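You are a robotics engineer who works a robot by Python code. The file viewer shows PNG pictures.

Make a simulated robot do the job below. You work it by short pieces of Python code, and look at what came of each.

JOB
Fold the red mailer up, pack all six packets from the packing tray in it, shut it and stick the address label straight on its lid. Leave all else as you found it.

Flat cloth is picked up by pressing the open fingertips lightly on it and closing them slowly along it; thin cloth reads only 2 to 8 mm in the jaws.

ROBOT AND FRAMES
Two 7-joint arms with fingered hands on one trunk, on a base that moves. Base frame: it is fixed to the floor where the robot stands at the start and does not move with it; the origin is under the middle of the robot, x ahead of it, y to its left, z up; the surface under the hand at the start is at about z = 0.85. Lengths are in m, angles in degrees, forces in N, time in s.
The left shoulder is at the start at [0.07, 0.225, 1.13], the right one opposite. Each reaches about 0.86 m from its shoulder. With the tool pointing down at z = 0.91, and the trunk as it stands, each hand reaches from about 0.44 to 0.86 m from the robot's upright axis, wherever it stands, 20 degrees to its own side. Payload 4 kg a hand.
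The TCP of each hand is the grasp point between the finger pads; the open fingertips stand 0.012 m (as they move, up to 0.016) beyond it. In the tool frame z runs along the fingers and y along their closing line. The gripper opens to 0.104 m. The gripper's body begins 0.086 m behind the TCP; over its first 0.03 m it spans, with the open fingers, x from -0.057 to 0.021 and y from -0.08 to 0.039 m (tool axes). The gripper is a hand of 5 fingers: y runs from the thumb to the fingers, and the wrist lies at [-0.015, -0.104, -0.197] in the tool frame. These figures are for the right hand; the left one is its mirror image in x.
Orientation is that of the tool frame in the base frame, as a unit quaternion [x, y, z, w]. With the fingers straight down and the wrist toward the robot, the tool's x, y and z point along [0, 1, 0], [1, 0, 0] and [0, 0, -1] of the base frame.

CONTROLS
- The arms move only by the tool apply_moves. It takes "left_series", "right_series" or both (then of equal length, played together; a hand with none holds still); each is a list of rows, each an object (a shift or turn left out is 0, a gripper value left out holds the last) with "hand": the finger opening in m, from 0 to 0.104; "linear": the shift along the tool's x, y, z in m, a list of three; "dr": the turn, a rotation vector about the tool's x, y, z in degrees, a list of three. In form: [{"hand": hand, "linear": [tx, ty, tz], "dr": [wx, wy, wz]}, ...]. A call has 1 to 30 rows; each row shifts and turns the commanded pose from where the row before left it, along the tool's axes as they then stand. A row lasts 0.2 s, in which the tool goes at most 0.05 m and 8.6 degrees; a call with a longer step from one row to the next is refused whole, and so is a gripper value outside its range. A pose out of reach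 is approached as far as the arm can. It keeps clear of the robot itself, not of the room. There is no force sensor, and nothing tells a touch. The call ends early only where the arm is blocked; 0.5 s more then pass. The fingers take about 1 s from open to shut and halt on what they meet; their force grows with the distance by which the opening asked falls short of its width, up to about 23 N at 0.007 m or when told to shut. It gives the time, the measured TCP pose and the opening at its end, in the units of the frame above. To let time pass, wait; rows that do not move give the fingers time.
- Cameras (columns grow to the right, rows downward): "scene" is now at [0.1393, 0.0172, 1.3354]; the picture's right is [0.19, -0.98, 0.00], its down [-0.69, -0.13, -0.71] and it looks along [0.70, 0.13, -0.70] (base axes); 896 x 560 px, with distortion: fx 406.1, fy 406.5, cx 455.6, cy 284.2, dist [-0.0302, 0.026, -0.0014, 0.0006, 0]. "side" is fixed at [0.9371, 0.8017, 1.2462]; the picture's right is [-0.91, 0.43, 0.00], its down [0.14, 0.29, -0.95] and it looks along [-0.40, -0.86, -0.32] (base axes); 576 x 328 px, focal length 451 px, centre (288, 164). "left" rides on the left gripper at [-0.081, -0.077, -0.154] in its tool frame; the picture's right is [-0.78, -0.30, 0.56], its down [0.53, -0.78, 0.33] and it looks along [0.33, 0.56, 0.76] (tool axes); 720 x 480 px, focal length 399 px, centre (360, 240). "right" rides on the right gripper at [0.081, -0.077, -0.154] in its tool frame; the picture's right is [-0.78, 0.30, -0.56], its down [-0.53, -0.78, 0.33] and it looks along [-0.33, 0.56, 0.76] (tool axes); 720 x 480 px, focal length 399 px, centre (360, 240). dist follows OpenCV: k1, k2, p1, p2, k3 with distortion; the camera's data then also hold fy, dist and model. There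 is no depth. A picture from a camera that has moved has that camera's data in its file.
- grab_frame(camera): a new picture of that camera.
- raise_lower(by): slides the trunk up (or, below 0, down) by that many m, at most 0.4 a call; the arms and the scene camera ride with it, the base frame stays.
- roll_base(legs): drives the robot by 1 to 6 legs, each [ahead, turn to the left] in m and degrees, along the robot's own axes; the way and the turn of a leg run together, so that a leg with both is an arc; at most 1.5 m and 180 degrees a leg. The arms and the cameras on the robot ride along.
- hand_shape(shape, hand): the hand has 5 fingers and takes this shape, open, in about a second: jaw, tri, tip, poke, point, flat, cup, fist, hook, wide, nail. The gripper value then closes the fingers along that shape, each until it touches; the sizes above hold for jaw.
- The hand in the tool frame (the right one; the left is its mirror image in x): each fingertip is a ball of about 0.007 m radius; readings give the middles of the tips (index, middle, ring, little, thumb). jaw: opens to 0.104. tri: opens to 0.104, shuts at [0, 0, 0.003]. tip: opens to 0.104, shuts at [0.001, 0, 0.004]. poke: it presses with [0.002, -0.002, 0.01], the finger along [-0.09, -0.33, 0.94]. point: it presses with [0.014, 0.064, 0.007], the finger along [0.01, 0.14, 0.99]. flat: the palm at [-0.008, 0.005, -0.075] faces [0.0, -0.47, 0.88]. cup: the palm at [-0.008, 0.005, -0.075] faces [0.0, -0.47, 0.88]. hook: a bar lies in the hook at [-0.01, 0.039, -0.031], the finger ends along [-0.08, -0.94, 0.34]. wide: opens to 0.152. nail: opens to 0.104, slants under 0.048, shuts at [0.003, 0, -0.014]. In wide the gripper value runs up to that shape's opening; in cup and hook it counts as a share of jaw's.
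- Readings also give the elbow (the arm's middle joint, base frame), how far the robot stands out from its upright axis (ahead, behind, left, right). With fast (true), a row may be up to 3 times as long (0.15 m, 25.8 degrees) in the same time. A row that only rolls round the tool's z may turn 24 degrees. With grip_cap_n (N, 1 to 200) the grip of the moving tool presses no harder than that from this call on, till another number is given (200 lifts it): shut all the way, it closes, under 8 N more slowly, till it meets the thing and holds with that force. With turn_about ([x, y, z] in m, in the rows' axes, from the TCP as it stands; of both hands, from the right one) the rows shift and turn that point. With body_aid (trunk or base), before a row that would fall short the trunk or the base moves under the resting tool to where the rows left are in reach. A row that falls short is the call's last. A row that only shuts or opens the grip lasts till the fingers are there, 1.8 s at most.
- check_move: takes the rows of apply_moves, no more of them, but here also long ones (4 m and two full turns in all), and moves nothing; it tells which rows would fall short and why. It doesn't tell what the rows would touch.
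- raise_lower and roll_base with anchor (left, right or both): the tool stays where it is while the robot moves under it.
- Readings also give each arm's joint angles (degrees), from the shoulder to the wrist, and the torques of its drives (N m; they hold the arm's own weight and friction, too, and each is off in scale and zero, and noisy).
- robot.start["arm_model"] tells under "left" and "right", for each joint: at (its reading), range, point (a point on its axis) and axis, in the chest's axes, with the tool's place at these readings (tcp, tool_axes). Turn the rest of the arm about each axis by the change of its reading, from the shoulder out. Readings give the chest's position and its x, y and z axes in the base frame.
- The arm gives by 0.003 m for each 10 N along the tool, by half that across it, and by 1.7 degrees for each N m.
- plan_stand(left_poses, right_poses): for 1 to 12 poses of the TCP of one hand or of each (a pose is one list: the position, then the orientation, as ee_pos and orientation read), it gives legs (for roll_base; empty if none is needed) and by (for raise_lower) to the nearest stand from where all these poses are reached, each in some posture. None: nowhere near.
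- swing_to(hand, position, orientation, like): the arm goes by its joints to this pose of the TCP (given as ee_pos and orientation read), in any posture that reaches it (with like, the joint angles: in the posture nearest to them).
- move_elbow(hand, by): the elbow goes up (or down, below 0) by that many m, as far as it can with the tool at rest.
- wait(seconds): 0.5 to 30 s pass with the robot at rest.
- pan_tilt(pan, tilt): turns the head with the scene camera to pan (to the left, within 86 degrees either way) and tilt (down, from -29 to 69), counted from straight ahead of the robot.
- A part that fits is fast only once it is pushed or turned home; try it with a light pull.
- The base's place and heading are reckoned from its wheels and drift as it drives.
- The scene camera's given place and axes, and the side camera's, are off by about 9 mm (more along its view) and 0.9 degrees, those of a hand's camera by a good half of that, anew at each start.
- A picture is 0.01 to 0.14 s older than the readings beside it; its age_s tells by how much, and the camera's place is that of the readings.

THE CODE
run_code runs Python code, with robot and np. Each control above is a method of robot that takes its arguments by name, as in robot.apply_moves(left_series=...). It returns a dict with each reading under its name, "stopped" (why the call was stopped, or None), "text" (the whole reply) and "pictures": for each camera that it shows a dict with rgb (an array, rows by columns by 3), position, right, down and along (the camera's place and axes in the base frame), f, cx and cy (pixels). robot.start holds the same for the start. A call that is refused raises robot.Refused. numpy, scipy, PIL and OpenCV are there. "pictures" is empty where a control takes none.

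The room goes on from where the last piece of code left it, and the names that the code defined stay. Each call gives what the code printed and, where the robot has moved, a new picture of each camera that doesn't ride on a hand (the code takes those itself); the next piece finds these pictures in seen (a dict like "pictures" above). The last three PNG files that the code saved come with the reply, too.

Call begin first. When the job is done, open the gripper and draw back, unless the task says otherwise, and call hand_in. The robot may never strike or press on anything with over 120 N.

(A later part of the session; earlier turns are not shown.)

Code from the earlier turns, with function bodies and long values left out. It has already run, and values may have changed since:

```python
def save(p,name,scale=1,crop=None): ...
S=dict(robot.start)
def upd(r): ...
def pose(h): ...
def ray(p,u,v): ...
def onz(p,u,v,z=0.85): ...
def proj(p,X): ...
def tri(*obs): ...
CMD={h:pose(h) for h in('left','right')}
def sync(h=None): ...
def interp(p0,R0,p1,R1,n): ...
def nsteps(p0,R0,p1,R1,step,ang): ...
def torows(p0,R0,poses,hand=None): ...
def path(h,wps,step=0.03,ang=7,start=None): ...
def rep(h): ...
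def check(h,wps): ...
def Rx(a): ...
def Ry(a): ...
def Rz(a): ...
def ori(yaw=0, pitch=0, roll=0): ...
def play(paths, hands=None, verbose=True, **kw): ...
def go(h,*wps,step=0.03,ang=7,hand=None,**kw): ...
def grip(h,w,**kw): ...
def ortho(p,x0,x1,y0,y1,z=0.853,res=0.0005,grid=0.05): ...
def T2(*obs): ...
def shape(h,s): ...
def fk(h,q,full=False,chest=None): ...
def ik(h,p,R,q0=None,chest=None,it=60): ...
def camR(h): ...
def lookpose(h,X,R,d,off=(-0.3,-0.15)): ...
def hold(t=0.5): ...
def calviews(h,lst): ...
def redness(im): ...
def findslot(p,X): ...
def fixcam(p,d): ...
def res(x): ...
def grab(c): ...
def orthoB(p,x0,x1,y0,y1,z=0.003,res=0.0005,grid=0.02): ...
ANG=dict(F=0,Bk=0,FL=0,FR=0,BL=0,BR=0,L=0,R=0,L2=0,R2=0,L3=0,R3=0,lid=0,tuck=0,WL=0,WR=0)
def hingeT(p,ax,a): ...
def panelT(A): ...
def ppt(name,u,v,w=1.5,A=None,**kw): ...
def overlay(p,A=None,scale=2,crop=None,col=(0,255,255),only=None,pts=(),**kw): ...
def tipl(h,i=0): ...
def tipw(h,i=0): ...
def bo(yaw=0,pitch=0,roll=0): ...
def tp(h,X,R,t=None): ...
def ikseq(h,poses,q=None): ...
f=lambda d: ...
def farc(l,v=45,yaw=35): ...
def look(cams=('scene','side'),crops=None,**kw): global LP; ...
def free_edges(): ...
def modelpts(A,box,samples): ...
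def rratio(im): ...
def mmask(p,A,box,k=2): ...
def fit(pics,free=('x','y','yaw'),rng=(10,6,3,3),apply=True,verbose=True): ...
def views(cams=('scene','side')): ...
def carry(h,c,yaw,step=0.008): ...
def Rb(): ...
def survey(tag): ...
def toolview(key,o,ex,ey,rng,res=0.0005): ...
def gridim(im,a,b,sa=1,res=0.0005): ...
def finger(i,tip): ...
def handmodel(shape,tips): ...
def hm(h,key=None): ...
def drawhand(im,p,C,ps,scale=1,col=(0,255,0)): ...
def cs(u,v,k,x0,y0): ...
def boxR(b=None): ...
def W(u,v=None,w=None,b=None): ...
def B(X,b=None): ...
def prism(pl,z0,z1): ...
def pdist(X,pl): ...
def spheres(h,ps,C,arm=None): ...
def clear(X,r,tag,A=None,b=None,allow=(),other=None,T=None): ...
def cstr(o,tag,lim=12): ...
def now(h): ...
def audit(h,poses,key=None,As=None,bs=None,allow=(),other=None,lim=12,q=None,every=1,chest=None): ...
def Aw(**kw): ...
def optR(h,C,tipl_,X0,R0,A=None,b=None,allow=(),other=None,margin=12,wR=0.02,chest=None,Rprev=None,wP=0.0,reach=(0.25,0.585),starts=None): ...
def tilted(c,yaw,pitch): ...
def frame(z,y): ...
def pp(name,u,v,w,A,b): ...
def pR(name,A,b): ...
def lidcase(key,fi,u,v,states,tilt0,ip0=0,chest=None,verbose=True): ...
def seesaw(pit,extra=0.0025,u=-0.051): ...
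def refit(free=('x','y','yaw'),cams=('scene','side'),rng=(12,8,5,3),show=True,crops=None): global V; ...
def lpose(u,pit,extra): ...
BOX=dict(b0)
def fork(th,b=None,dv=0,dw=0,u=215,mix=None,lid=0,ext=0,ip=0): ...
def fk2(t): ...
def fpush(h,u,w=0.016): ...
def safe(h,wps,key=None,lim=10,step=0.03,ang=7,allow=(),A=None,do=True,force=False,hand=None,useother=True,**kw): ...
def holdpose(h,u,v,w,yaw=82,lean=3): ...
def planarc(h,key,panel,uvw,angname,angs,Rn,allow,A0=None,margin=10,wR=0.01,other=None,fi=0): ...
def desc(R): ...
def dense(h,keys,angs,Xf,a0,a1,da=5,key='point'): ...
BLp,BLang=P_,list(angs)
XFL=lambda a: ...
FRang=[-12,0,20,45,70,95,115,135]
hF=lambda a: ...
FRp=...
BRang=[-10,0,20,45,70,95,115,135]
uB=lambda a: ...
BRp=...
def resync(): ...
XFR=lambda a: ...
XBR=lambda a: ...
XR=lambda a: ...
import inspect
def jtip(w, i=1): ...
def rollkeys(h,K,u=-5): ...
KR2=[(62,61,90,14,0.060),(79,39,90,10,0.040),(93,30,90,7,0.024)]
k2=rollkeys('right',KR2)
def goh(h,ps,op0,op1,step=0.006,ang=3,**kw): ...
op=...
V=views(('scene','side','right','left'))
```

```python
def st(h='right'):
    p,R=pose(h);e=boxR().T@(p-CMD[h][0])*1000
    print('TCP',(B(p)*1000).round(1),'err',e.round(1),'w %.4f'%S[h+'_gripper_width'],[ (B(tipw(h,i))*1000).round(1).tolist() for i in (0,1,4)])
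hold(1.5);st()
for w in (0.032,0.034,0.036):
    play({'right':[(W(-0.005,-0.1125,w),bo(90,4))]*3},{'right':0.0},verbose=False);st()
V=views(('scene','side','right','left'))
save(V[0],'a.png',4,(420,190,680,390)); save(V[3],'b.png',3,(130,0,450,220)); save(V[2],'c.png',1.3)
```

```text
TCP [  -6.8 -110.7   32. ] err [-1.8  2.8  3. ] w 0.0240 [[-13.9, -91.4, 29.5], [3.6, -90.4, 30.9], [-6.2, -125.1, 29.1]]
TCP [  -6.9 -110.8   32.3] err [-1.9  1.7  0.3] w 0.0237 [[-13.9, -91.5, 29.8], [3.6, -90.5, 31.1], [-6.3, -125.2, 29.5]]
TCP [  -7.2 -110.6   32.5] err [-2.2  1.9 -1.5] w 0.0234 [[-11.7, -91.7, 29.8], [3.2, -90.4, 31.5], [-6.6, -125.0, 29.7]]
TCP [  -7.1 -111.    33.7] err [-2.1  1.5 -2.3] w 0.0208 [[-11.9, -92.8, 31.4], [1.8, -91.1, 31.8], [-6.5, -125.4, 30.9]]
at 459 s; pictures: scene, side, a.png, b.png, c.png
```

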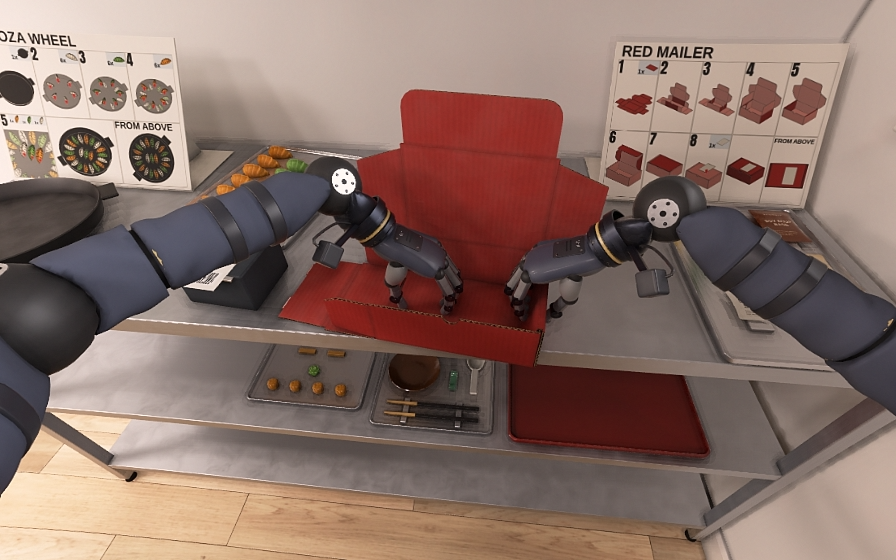

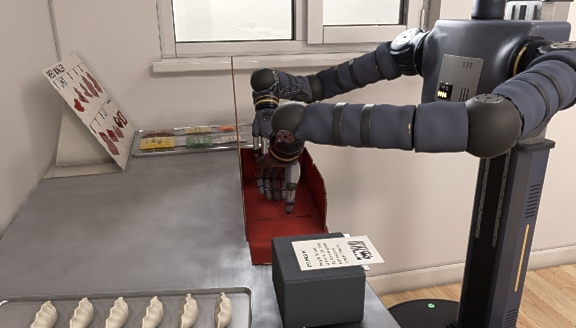

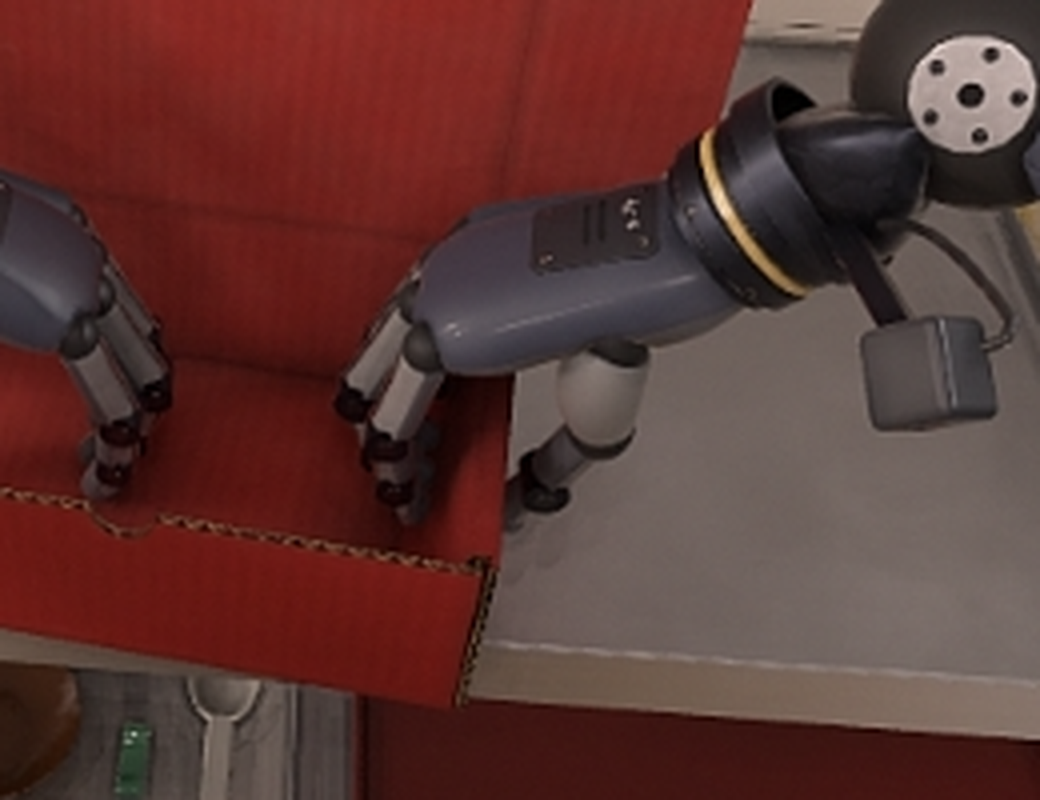

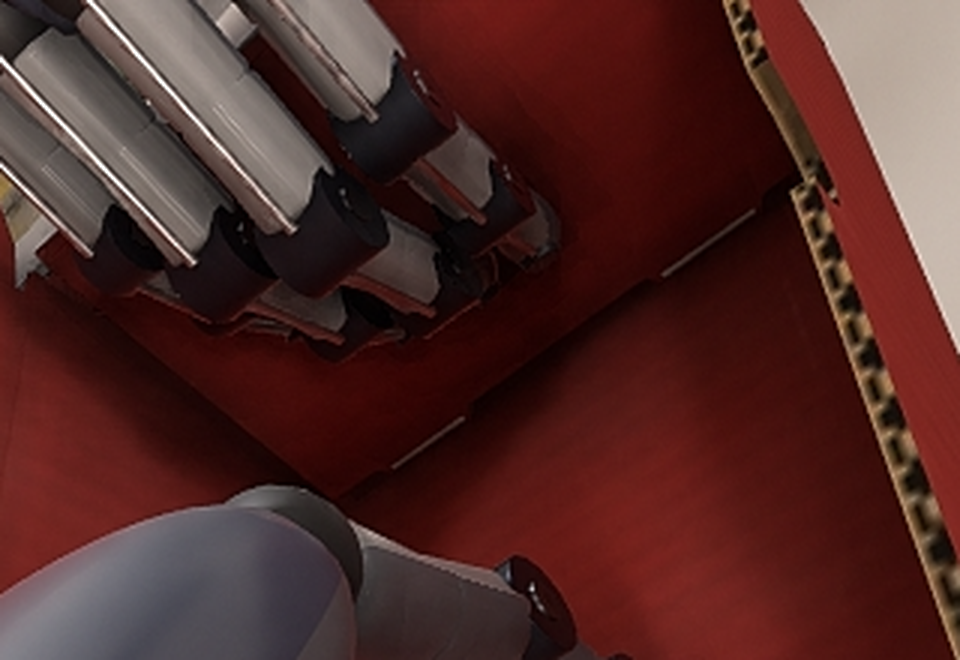

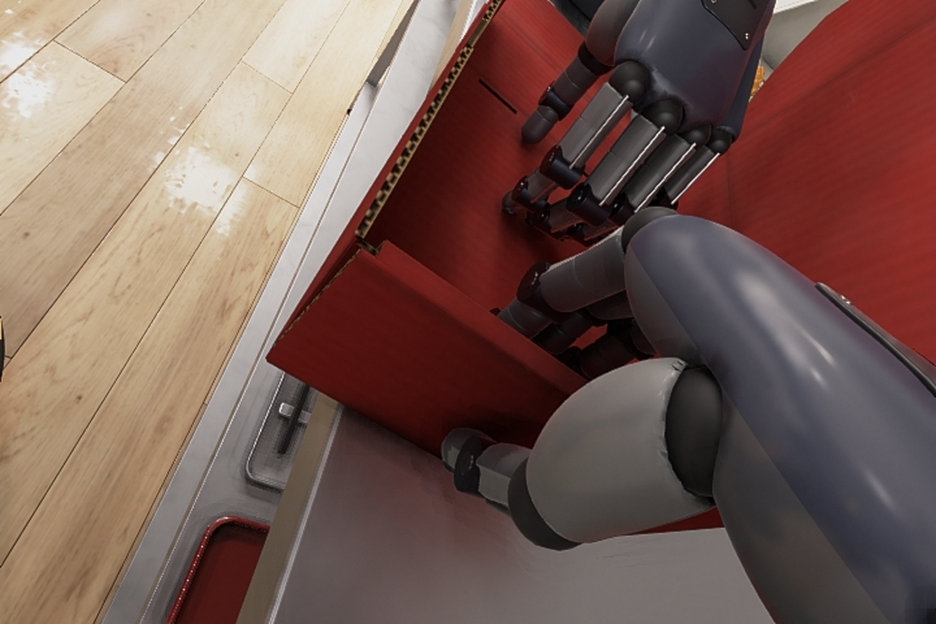

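```python
A=Aw(R=89,R2=88,R3=80)
audit('right',[(W(-0.005,-0.108,0.018),bo(90,0)),(W(-0.005,-0.113,0.020),bo(90,12))],('jaw',0.028),As=A,other=now('left')[:2],lim=16)
play({'right':[(W(-0.005,-0.109,0.033),bo(90,3))]*3},{'right':0.034},verbose=False);st()
go('right',(W(-0.005,-0.107,0.018),bo(90,-1)),step=0.005,ang=2);st()
grip('right',0.0);hold(0.6);st()
V=views(('scene','side','right','left'))
save(V[0],'a.png',4,(420,190,680,390)); save(V[3],'b.png',3,(130,0,450,220)); save(V[2],'c.png',1.3)
```

```text
0 [ 0.518 -0.157  0.868]  [ 54  47 -53 101  86 -71 -29] R3/mid:-2 R/thb:-1 FR/thb:2 base/idx:4 BR/thb:5 table/idx:7 R2/thbP:8
1 [ 0.517 -0.161  0.87 ]  [ 46  52 -47 102  95 -61 -39] R3/mid:-5 R/thb:3 R2/litP:6 FR/thb:7 table/thb:7 BR/thb:8 base/thb:9
TCP [  -6.6 -107.7   29.8] err [-1.6  1.3 -3.2] w 0.0367 [[-12.8, -80.9, 27.0], [3.3, -79.7, 27.9], [-5.8, -132.6, 26.2]]
right at [ 0.5175 -0.1535  0.8657] err [-0.0009  0.0022 -0.0023] ang 0.3 w 0.0339 q [55.3, 47.0, -54.2, 100.8, 86.0, -70.4, -28.9]
TCP [  -6.6 -105.2   15.7] err [-1.6  1.8 -2.3] w 0.0339 [[-12.8, -80.0, 10.5], [4.6, -81.4, 11.6], [-5.7, -130.2, 13.9]]
right w 0.0206
TCP [  -6.3 -110.3   15.5] err [-1.3 -3.3 -2.5] w 0.0194 [[-12.5, -95.2, 12.1], [3.9, -93.5, 13.0], [-6.4, -125.5, 13.7]]
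at 463 s; pictures: scene, side, a.png, b.png, c.png
```

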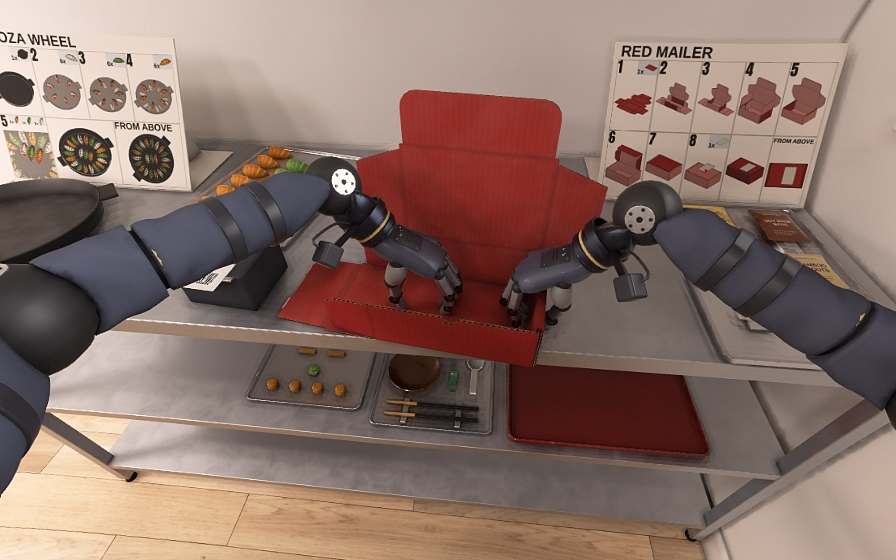

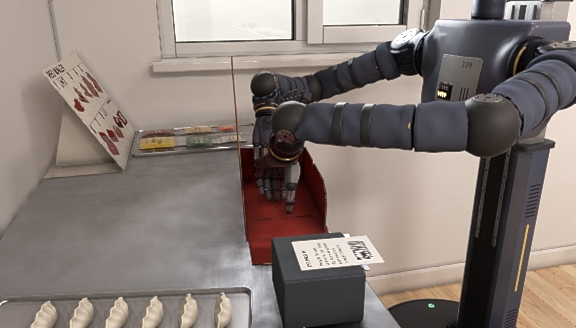

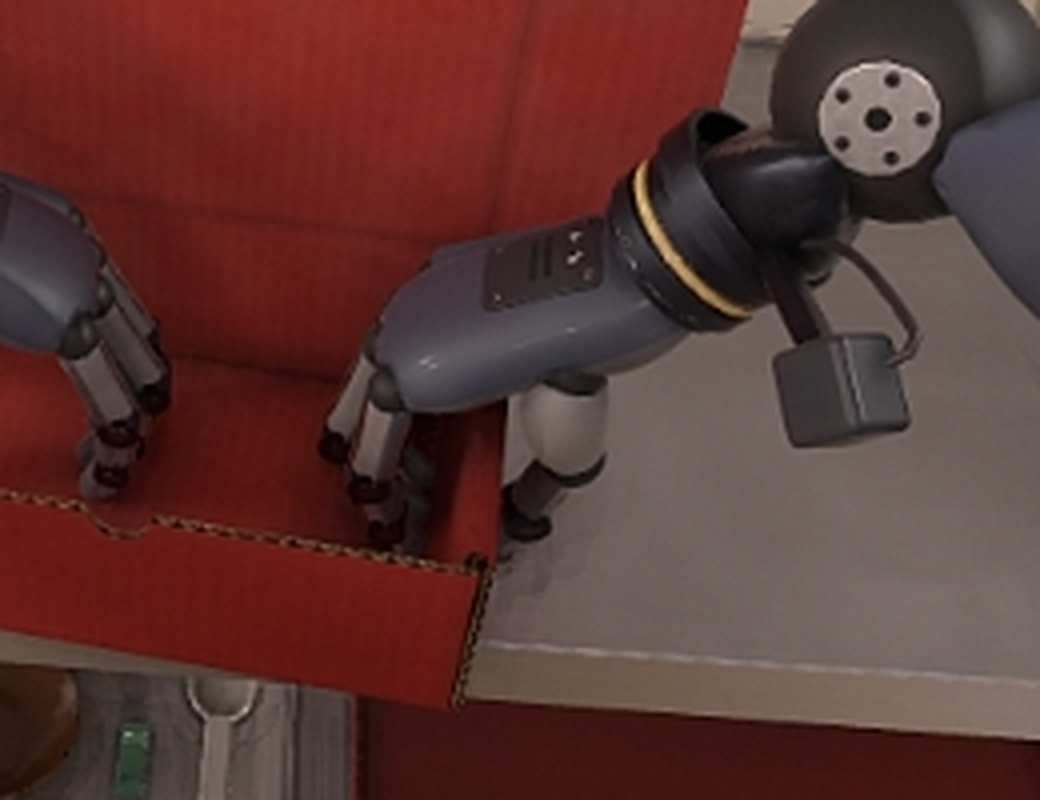

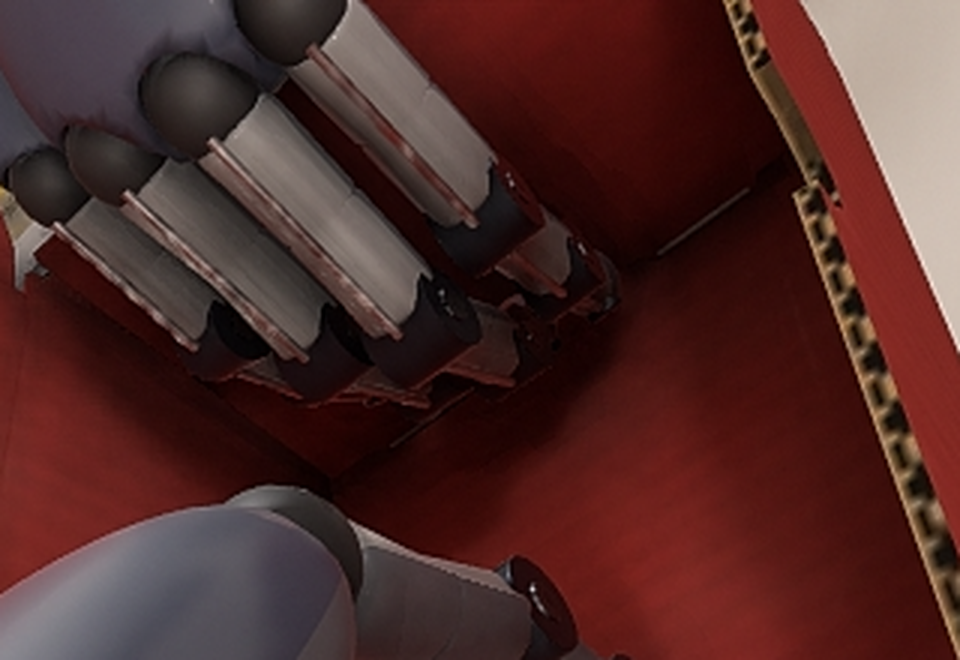

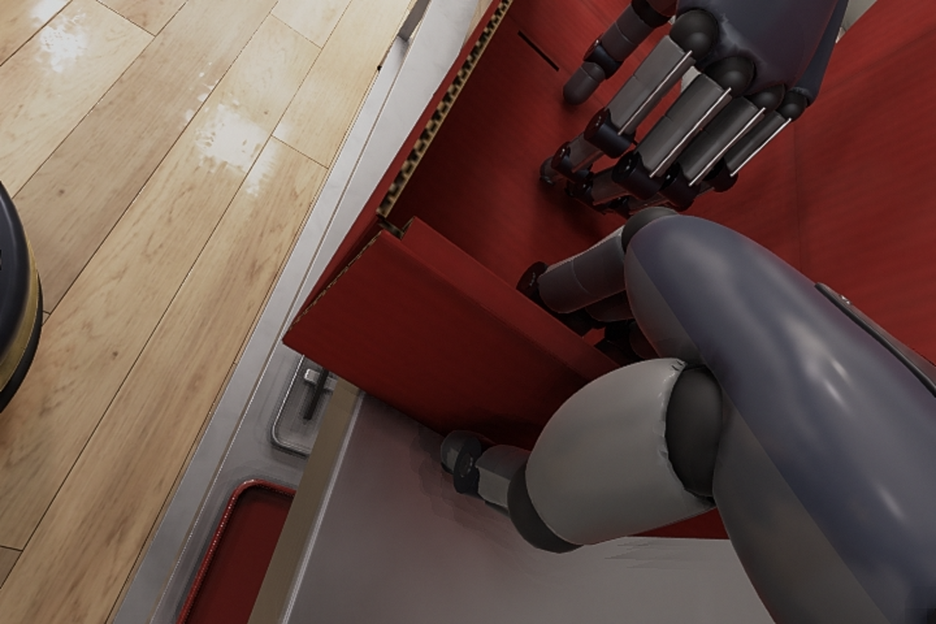

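```python
for v,w,pt in ((-0.112,0.0185,1),(-0.115,0.019,4),(-0.1165,0.020,7)):
    play({'right':[(W(-0.005,v,w),bo(90,pt))]*4},{'right':0.0},verbose=False);st()
V=views(('scene','side','right','left'))
save(V[0],'a.png',4,(420,190,680,390)); save(V[3],'b.png',3,(130,0,450,220)); save(V[2],'c.png',1.3)
```

```text
TCP [  -6.3 -114.6   15.1] err [-1.3 -2.6 -3.4] w 0.0116 [[-12.8, -104.2, 11.8], [4.8, -102.0, 13.2], [-6.6, -123.7, 14.4]]
TCP [  -5.9 -114.7   15.5] err [-0.9  0.3 -3.5] w 0.0092 [[-12.5, -104.3, 12.8], [5.6, -103.5, 13.0], [-6.5, -123.6, 14.3]]
TCP [  -7.  -115.9   15.5] err [-2.   0.6 -4.5] w 0.0090 [[-13.5, -105.4, 13.4], [4.6, -104.6, 13.7], [-8.1, -123.6, 13.4]]
at 466 s; pictures: scene, side, a.png, b.png, c.png
```

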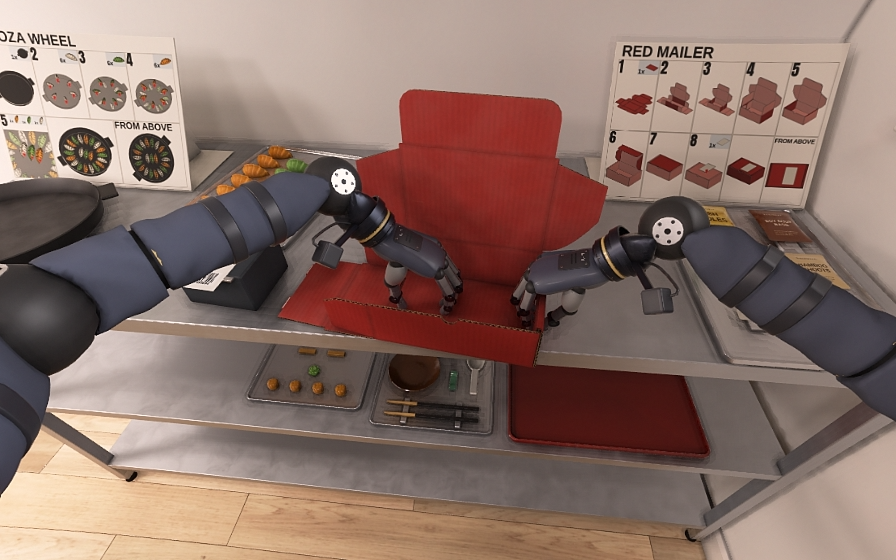

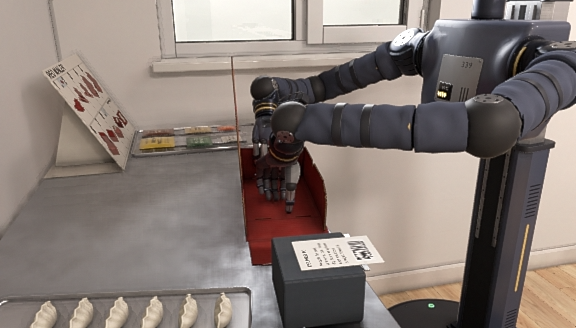

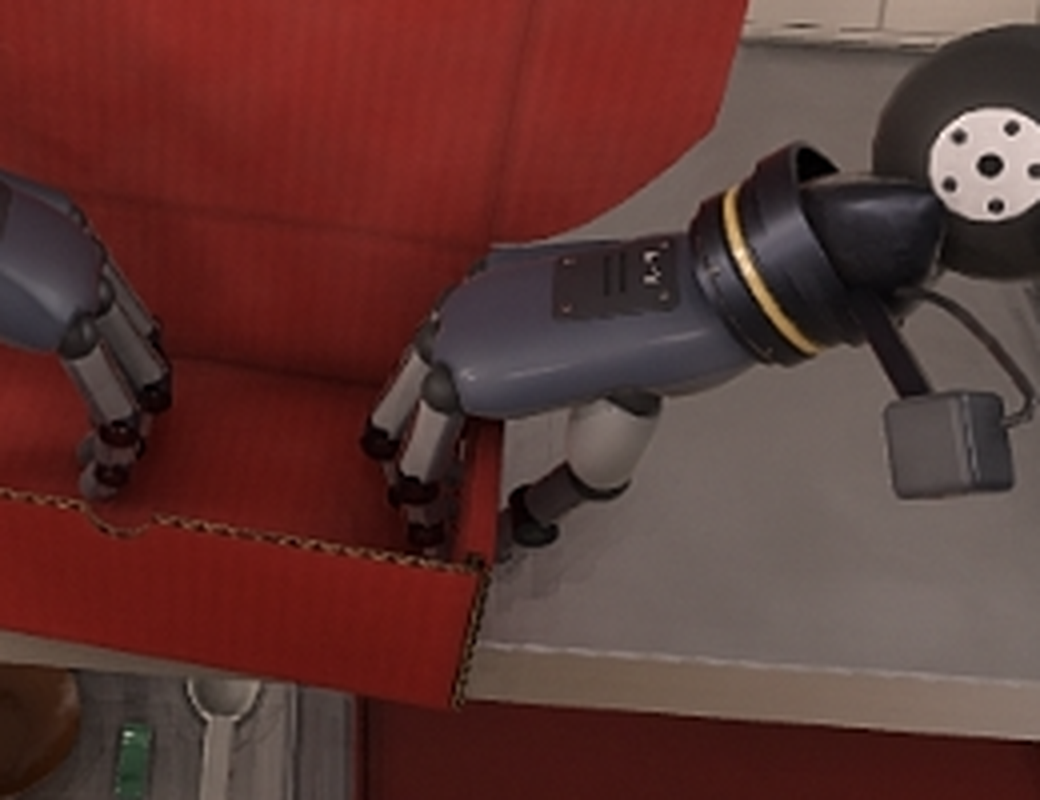

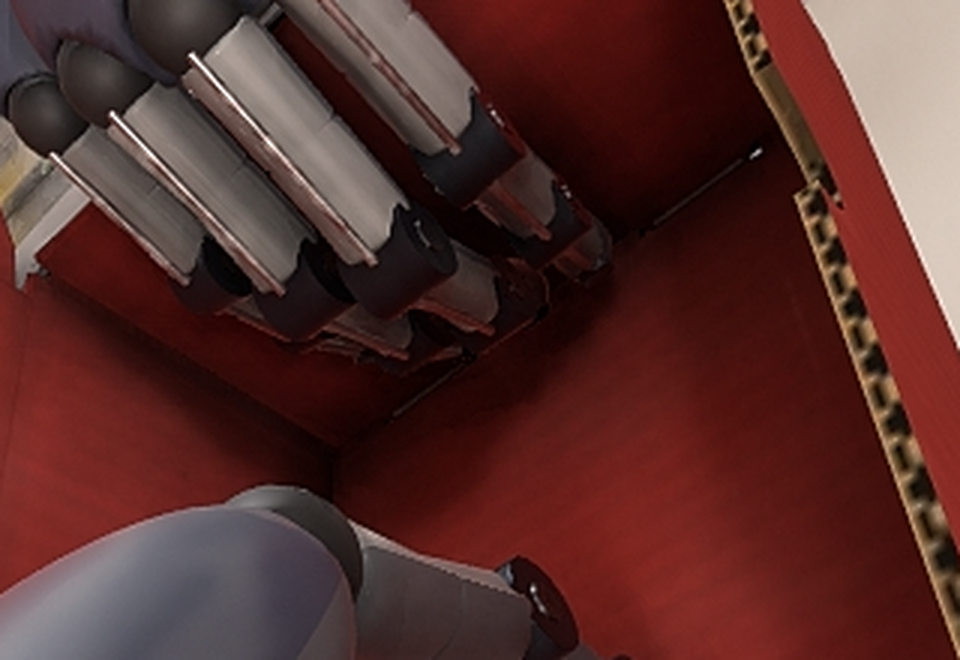

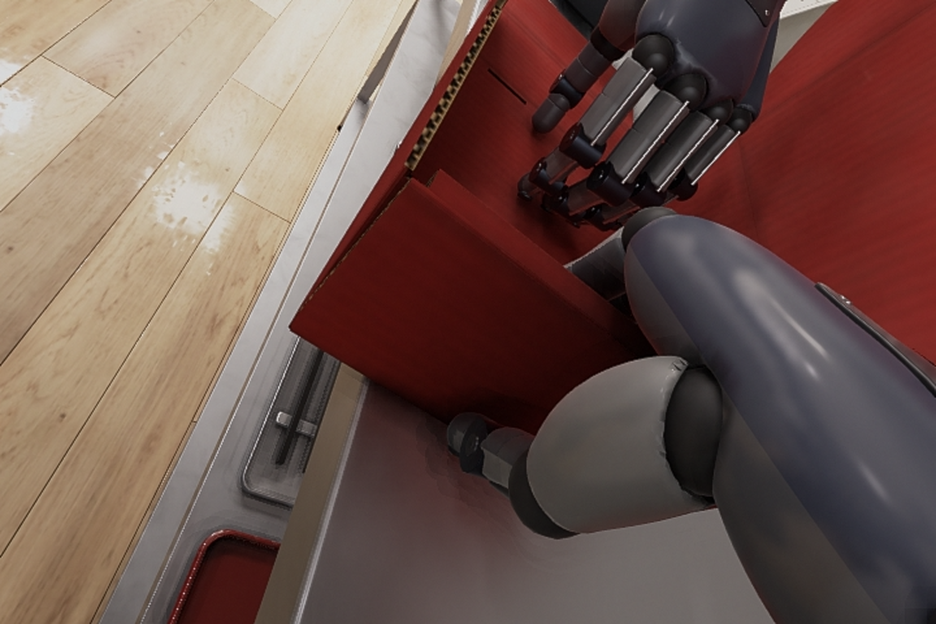

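```python
for v,w,pt in ((-0.116,0.018,3),(-0.116,0.017,-1)):
    play({'right':[(W(-0.005,v,w),bo(90,pt))]*3},{'right':0.0},verbose=False);st()
play({'right':[(W(-0.005,-0.116,0.018),bo(90,0))]*3},{'right':0.022},verbose=False);st()
hold(0.6)
V=views(('scene','side','right','left'))
save(V[0],'a.png',4,(420,190,680,390)); save(V[3],'b.png',3,(130,0,450,220)); save(V[2],'c.png',1.3)
```

```text
TCP [  -7.  -115.8   15. ] err [-2.   0.2 -3. ] w 0.0084 [[-13.6, -105.4, 12.2], [4.5, -104.7, 12.4], [-6.5, -123.4, 13.0]]
TCP [  -7.5 -114.4   15.2] err [-2.5  1.6 -1.8] w 0.0091 [[-13.3, -104.0, 12.3], [3.3, -104.1, 13.0], [-7.4, -122.8, 13.2]]
TCP [  -7.1 -115.9   15.6] err [-2.1  0.1 -2.4] w 0.0225 [[-13.0, -97.9, 12.2], [3.6, -98.3, 11.5], [-6.7, -135.7, 12.5]]
at 471 s; pictures: scene, side, a.png, b.png, c.png
```

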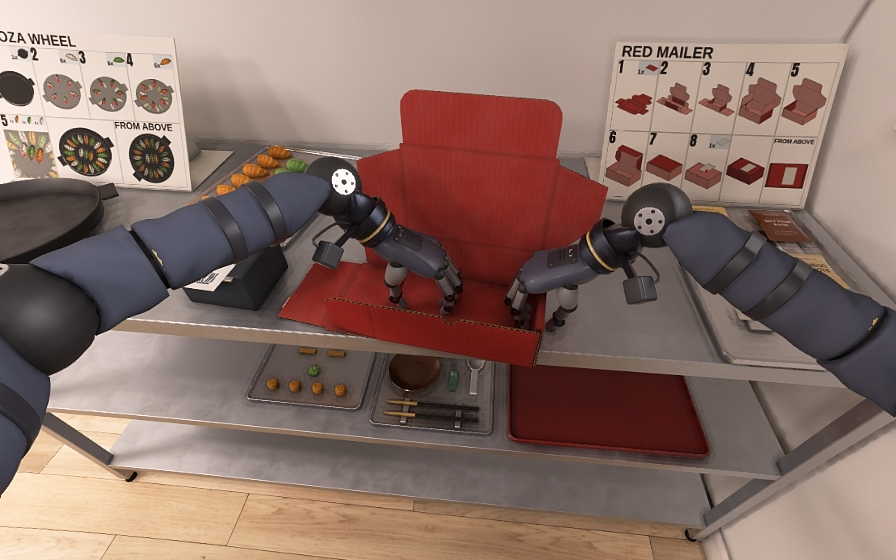

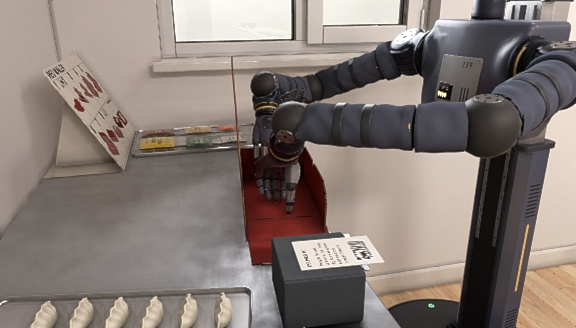

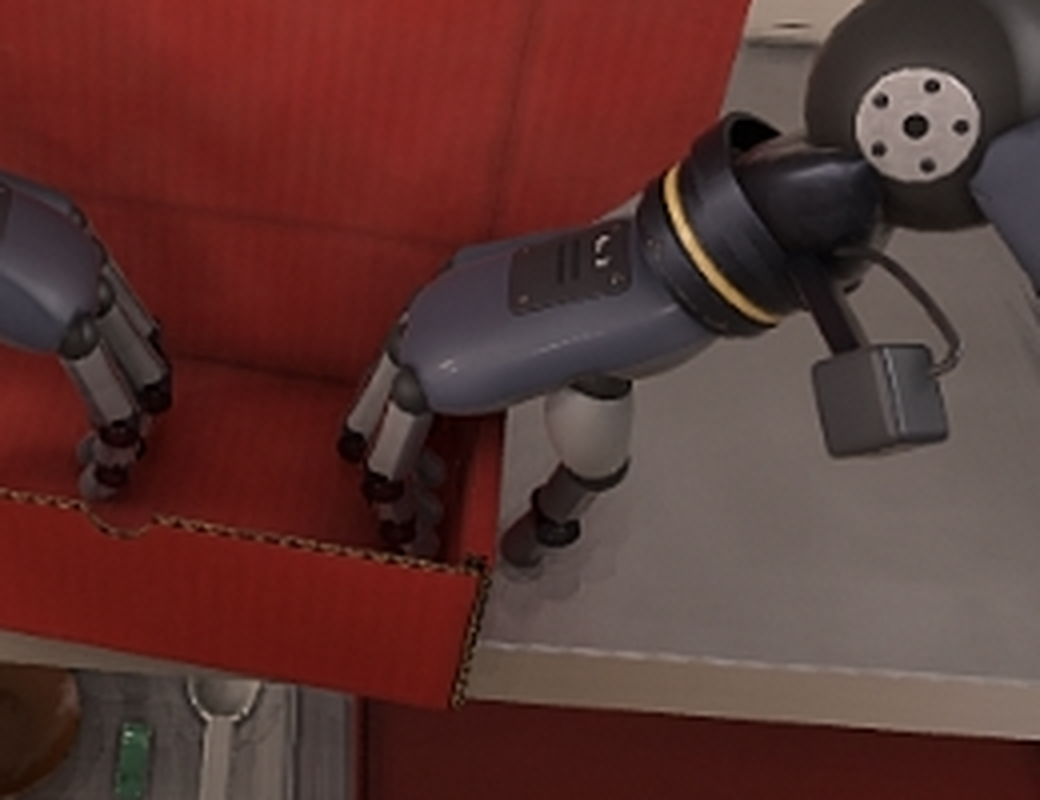

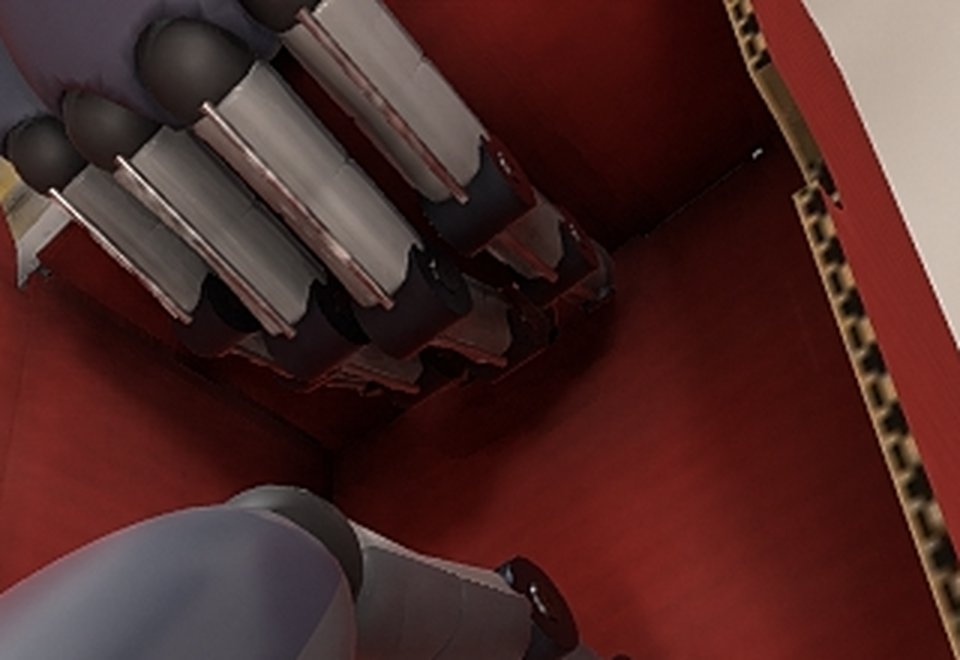

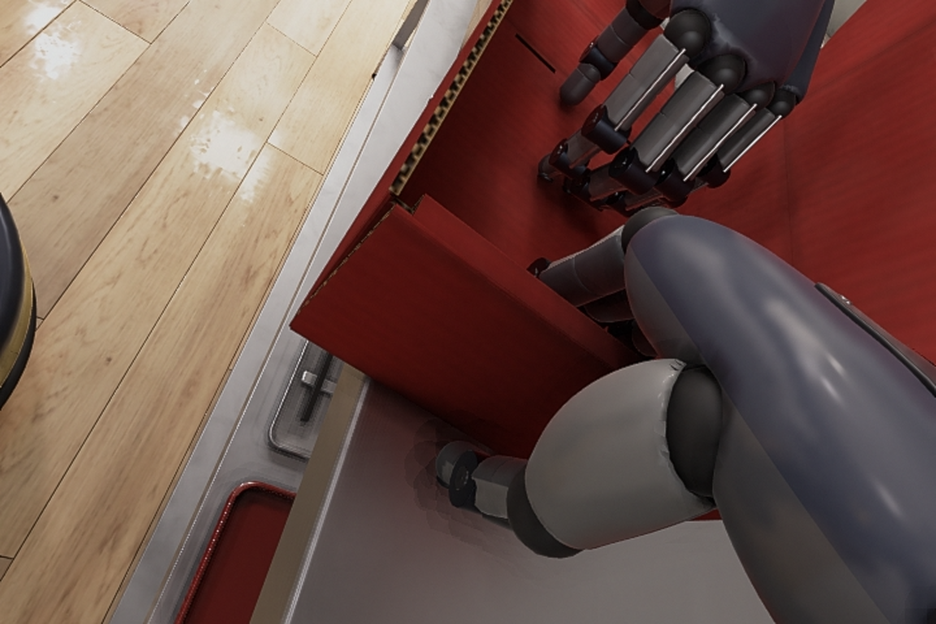

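```python
ANG.update(R=90,R2=90,R3=90,FR=90,BR=90)
p,R=CMD['left']
go('left',(p+[0,0,0.03],R),step=0.01)
resync()
print([(j['range']) for j in robot.start['arm_model']['right']['joints']] if 'joints' in robot.start['arm_model']['right'] else robot.start['arm_model']['right'])
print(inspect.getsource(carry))
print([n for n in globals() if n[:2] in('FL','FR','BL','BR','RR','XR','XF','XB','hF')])
p,R=CMD['left']
safe('left',[(p+[0,0,0.10],R),(np.array([0.43,0.16,1.03]),ori(-60,15))],lim=3,allow=[('base',[0,1,2,3,4])])
refit(('x','y','yaw','F','FL','Bk'),cams=('scene','side','left'))
print(BOX,ANG)
```

```text
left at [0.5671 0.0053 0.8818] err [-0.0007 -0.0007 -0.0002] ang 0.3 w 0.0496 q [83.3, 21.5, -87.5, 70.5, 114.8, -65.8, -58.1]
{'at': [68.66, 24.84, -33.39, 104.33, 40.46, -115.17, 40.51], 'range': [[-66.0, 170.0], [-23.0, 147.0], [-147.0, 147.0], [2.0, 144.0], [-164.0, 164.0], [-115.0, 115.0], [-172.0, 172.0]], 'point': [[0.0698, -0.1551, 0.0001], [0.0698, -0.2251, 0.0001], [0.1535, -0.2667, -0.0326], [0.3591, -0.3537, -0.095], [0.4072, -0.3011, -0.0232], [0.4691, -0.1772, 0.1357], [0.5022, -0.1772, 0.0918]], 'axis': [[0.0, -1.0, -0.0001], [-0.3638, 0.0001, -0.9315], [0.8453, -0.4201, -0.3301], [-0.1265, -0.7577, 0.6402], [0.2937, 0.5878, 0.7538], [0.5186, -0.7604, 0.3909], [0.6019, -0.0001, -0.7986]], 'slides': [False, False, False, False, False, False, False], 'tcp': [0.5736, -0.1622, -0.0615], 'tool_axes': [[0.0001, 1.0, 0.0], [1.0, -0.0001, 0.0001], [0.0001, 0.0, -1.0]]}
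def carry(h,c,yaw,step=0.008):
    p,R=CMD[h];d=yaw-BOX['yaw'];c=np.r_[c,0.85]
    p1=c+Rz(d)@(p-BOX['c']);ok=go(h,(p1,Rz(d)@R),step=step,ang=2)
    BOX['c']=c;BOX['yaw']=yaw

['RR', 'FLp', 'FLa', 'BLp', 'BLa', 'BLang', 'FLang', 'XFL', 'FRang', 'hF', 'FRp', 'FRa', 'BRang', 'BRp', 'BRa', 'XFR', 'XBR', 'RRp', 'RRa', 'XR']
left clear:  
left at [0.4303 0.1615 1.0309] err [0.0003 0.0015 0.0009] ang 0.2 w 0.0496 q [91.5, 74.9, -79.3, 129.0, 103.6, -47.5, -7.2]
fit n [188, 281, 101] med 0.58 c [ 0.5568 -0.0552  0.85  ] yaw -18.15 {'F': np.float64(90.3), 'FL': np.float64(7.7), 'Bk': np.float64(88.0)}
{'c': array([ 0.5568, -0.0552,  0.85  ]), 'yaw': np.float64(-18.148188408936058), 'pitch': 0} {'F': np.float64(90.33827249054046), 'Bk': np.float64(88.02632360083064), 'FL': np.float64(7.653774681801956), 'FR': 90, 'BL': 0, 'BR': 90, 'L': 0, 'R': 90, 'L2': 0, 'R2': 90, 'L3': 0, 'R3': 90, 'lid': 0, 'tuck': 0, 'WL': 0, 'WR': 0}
at 475 s; pictures: scene, side, a.png, b.png, c.png
```

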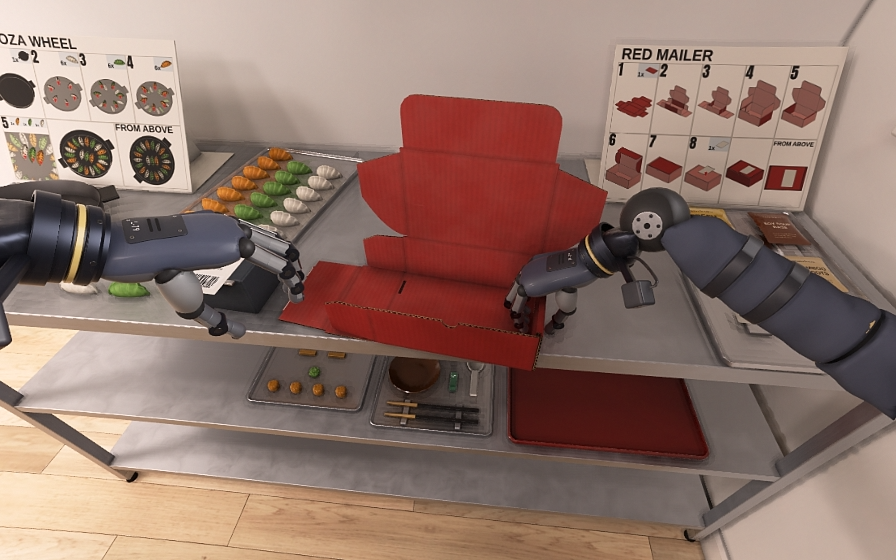

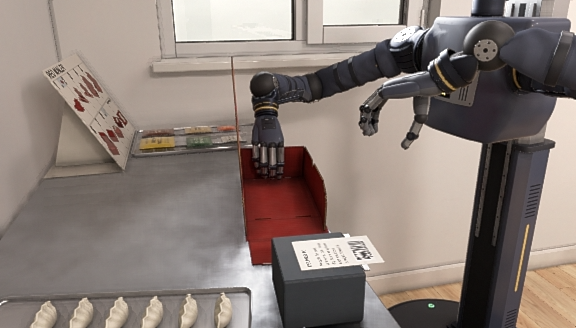

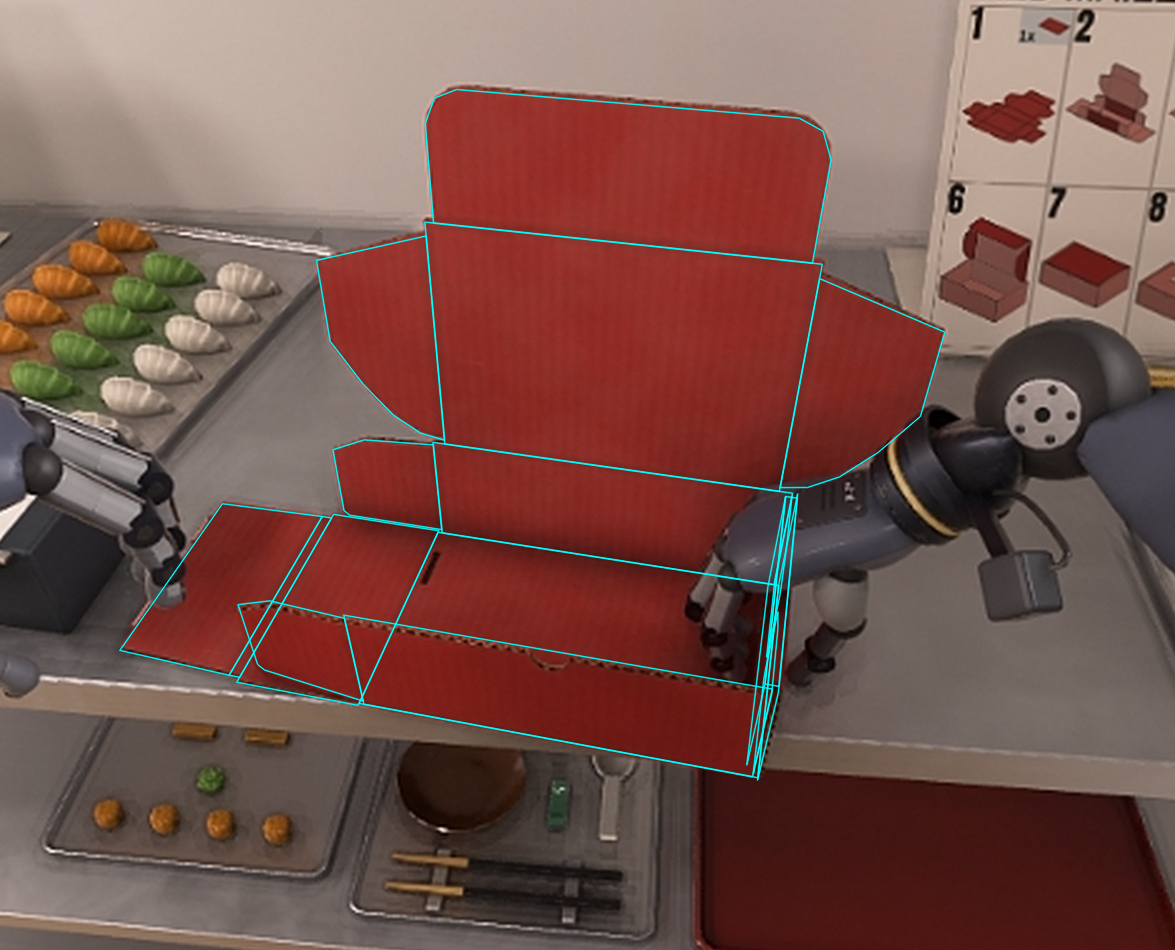

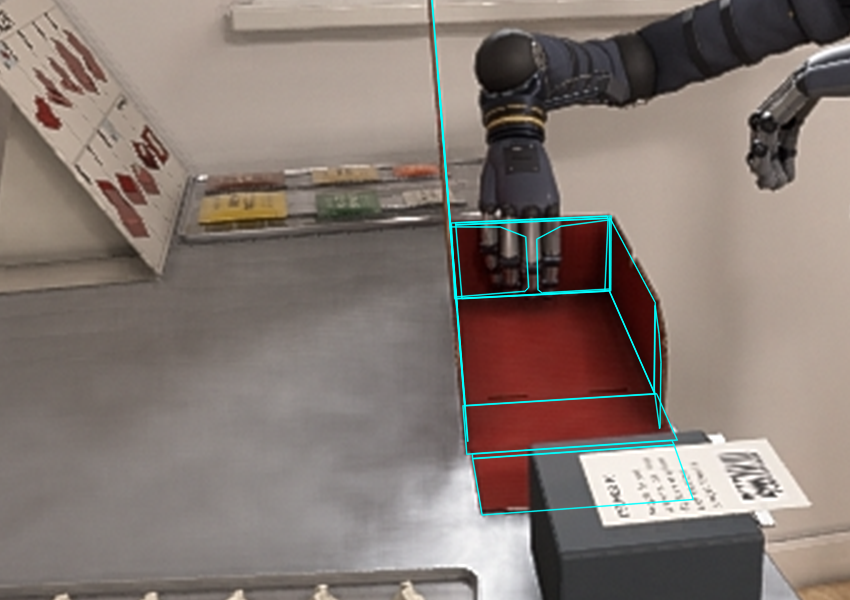

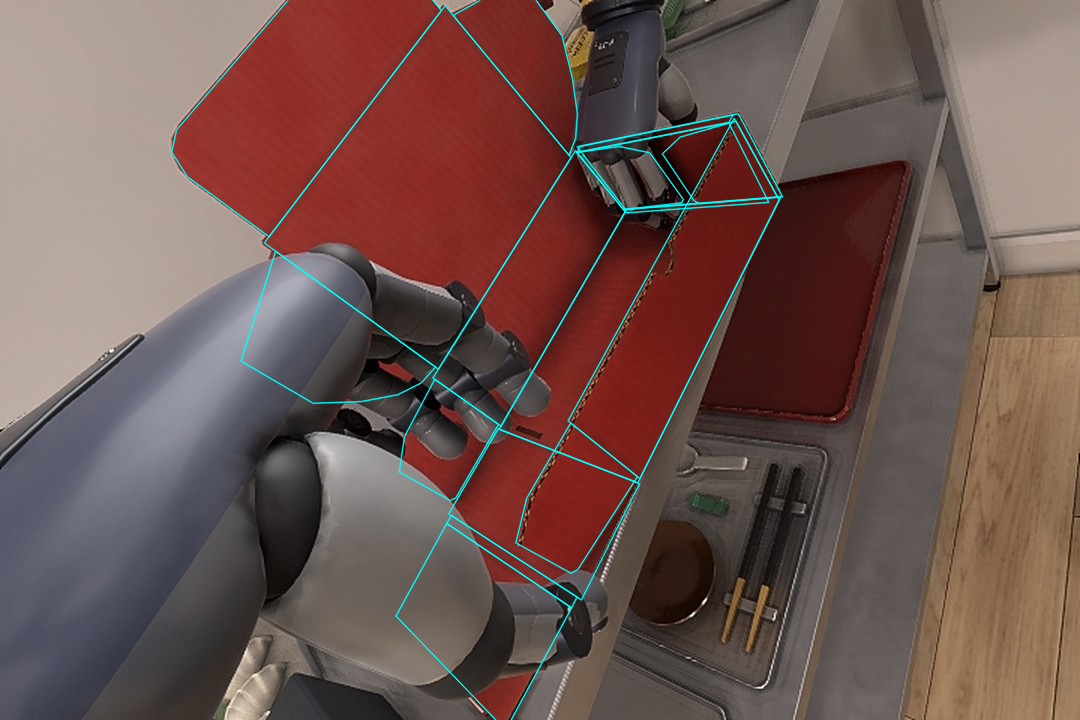

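```python
print(FRang,[desc(k[1]) for k in FRp]);print(BRang,[desc(k[1]) for k in BRp]);print(BLang,[desc(k[1]) for k in BLp])
ANG['F']=89
sync('right');st()
go('right',(W(-0.007,-0.1145,0.024),bo(90,6)),step=0.004,ang=2)
grip('right',0.0);st()
c2=np.array([0.543,-0.135]);y2=-3
p,R=CMD['right'];d=y2-BOX['yaw'];p1=np.r_[c2,0.85]+Rz(d)@(p-BOX['c'])
print(check('right',[(p1,Rz(d)@R)]))
audit('right',[(p1,Rz(d)@R)],('jaw',0.01),bs={'c':np.r_[c2,0.85],'yaw':y2,'pitch':0},lim=30)
```

```text
[-12, 0, 20, 45, 70, 95, 115, 135] ['yaw 45 pitch 35 xtilt -11', 'yaw 48 pitch 33 xtilt -7', 'yaw 56 pitch 28 xtilt -4', 'yaw 64 pitch 23 xtilt -2', 'yaw 73 pitch 19 xtilt -1', 'yaw 82 pitch 18 xtilt 0', 'yaw 89 pitch 18 xtilt 1', 'yaw 96 pitch 20 xtilt 2']
[-10, 0, 20, 45, 70, 95, 115, 135] ['yaw 73 pitch -19 xtilt 20', 'yaw 73 pitch -18 xtilt 22', 'yaw 76 pitch -7 xtilt 22', 'yaw 79 pitch 7 xtilt 17', 'yaw 79 pitch 15 xtilt 9', 'yaw 78 pitch 17 xtilt 3', 'yaw 78 pitch 18 xtilt 0', 'yaw 75 pitch 21 xtilt -3']
[-10, 0, 20, 45, 70, 95, 115, 135] ['yaw -27 pitch -25 xtilt -8', 'yaw -28 pitch -21 xtilt -16', 'yaw -38 pitch -6 xtilt -28', 'yaw -53 pitch 5 xtilt -24', 'yaw -58 pitch 14 xtilt -16', 'yaw -60 pitch 21 xtilt -7', 'yaw -61 pitch 23 xtilt -2', 'yaw -61 pitch 24 xtilt 3']
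TCP [  -5.1 -114.4   15.2] err [0. 0. 0.] w 0.0219 [[-11.1, -96.4, 10.8], [5.6, -96.7, 11.1], [-4.7, -134.2, 12.0]]
right at [ 0.5119 -0.1623  0.8724] err [-0.0026 -0.0004 -0.0016] ang 0.3 w 0.0219 q [50.0, 51.3, -50.1, 103.5, 90.3, -64.4, -33.3]
right w 0.0047
TCP [  -9.2 -115.8   22.1] err [-2.2 -1.3 -1.9] w 0.0047 [[-17.5, -106.2, 19.1], [1.4, -107.7, 20.5], [-10.9, -125.5, 19.1]]
every row is in reach
right fingertips at the last pose, as now bent (base frame): [[0.523, -0.239, 0.873], [0.541, -0.241, 0.874], [0.559, -0.244, 0.877], [0.573, -0.246, 0.889], [0.528, -0.259, 0.873]]
0 [ 0.53  -0.249  0.874]  [ 53  52 -47  86 106 -80 -65] R3/mid:-4 R/thb:-4 FR/thb:-1 BR/mid:0 R2/idxP:4 base/idx:11 table/idx:14 lid/litP:30
at 478 s; pictures: scene, side
```

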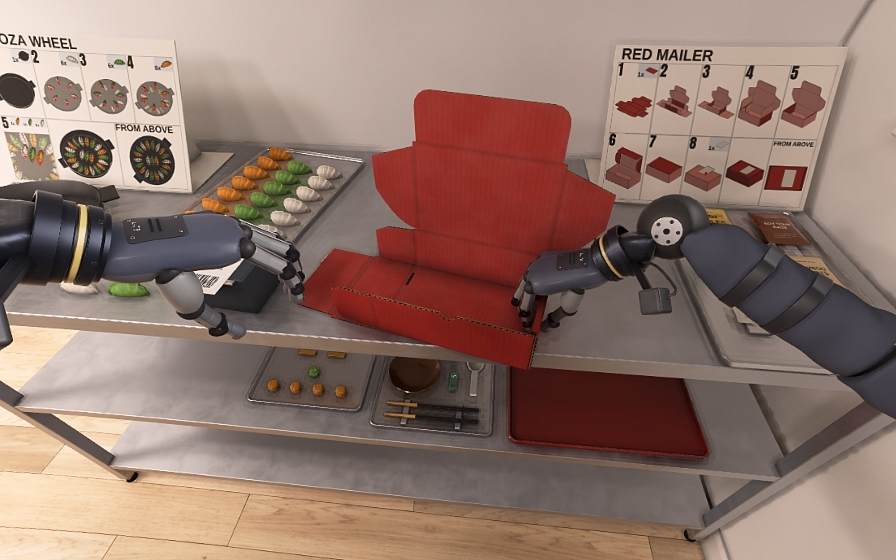

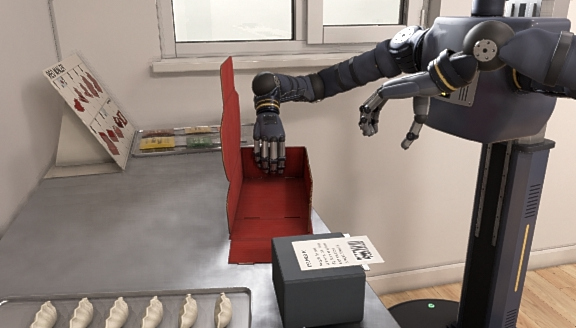

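```python
BOX['yaw']-=8; BOX['c']=BOX['c']+np.array([0.013,-0.007,0])
refit(('x','y','yaw'),cams=('scene','side','left'),rng=(20,12,8,5,3))
print(BOX);st()
p,R=CMD['right'];d=y2-BOX['yaw'];p1=np.r_[c2,0.85]+Rz(d)@(p-BOX['c'])
print(check('right',[(p1,Rz(d)@R)]))
audit('right',[(p1,Rz(d)@R)],('jaw',0.01),bs={'c':np.r_[c2,0.85],'yaw':y2,'pitch':0},lim=30)
```

```text
fit n [216, 224, 104] med 0.75 c [ 0.5679 -0.0615  0.85  ] yaw -23.92 {}
{'c': array([ 0.5679, -0.0615,  0.85  ]), 'yaw': np.float64(-23.924156690596813), 'pitch': 0}
TCP [ -10.1 -114.9   22.1] err [-2.1 -1.5 -1.9] w 0.0047 [[-19.3, -106.2, 19.1], [-0.4, -105.7, 20.5], [-10.9, -124.7, 19.1]]
every row is in reach
right fingertips at the last pose, as now bent (base frame): [[0.521, -0.239, 0.873], [0.539, -0.239, 0.874], [0.557, -0.239, 0.877], [0.571, -0.24, 0.889], [0.528, -0.258, 0.873]]
0 [ 0.529 -0.248  0.874]  [ 54  51 -48  83 107 -84 -70] R/thb:-5 FR/thb:-2 R3/idx:-2 BR/mid:3 R2/idxP:4 base/idx:11 table/idx:14
at 478 s; pictures: scene, side, a.png, b.png, c.png
```

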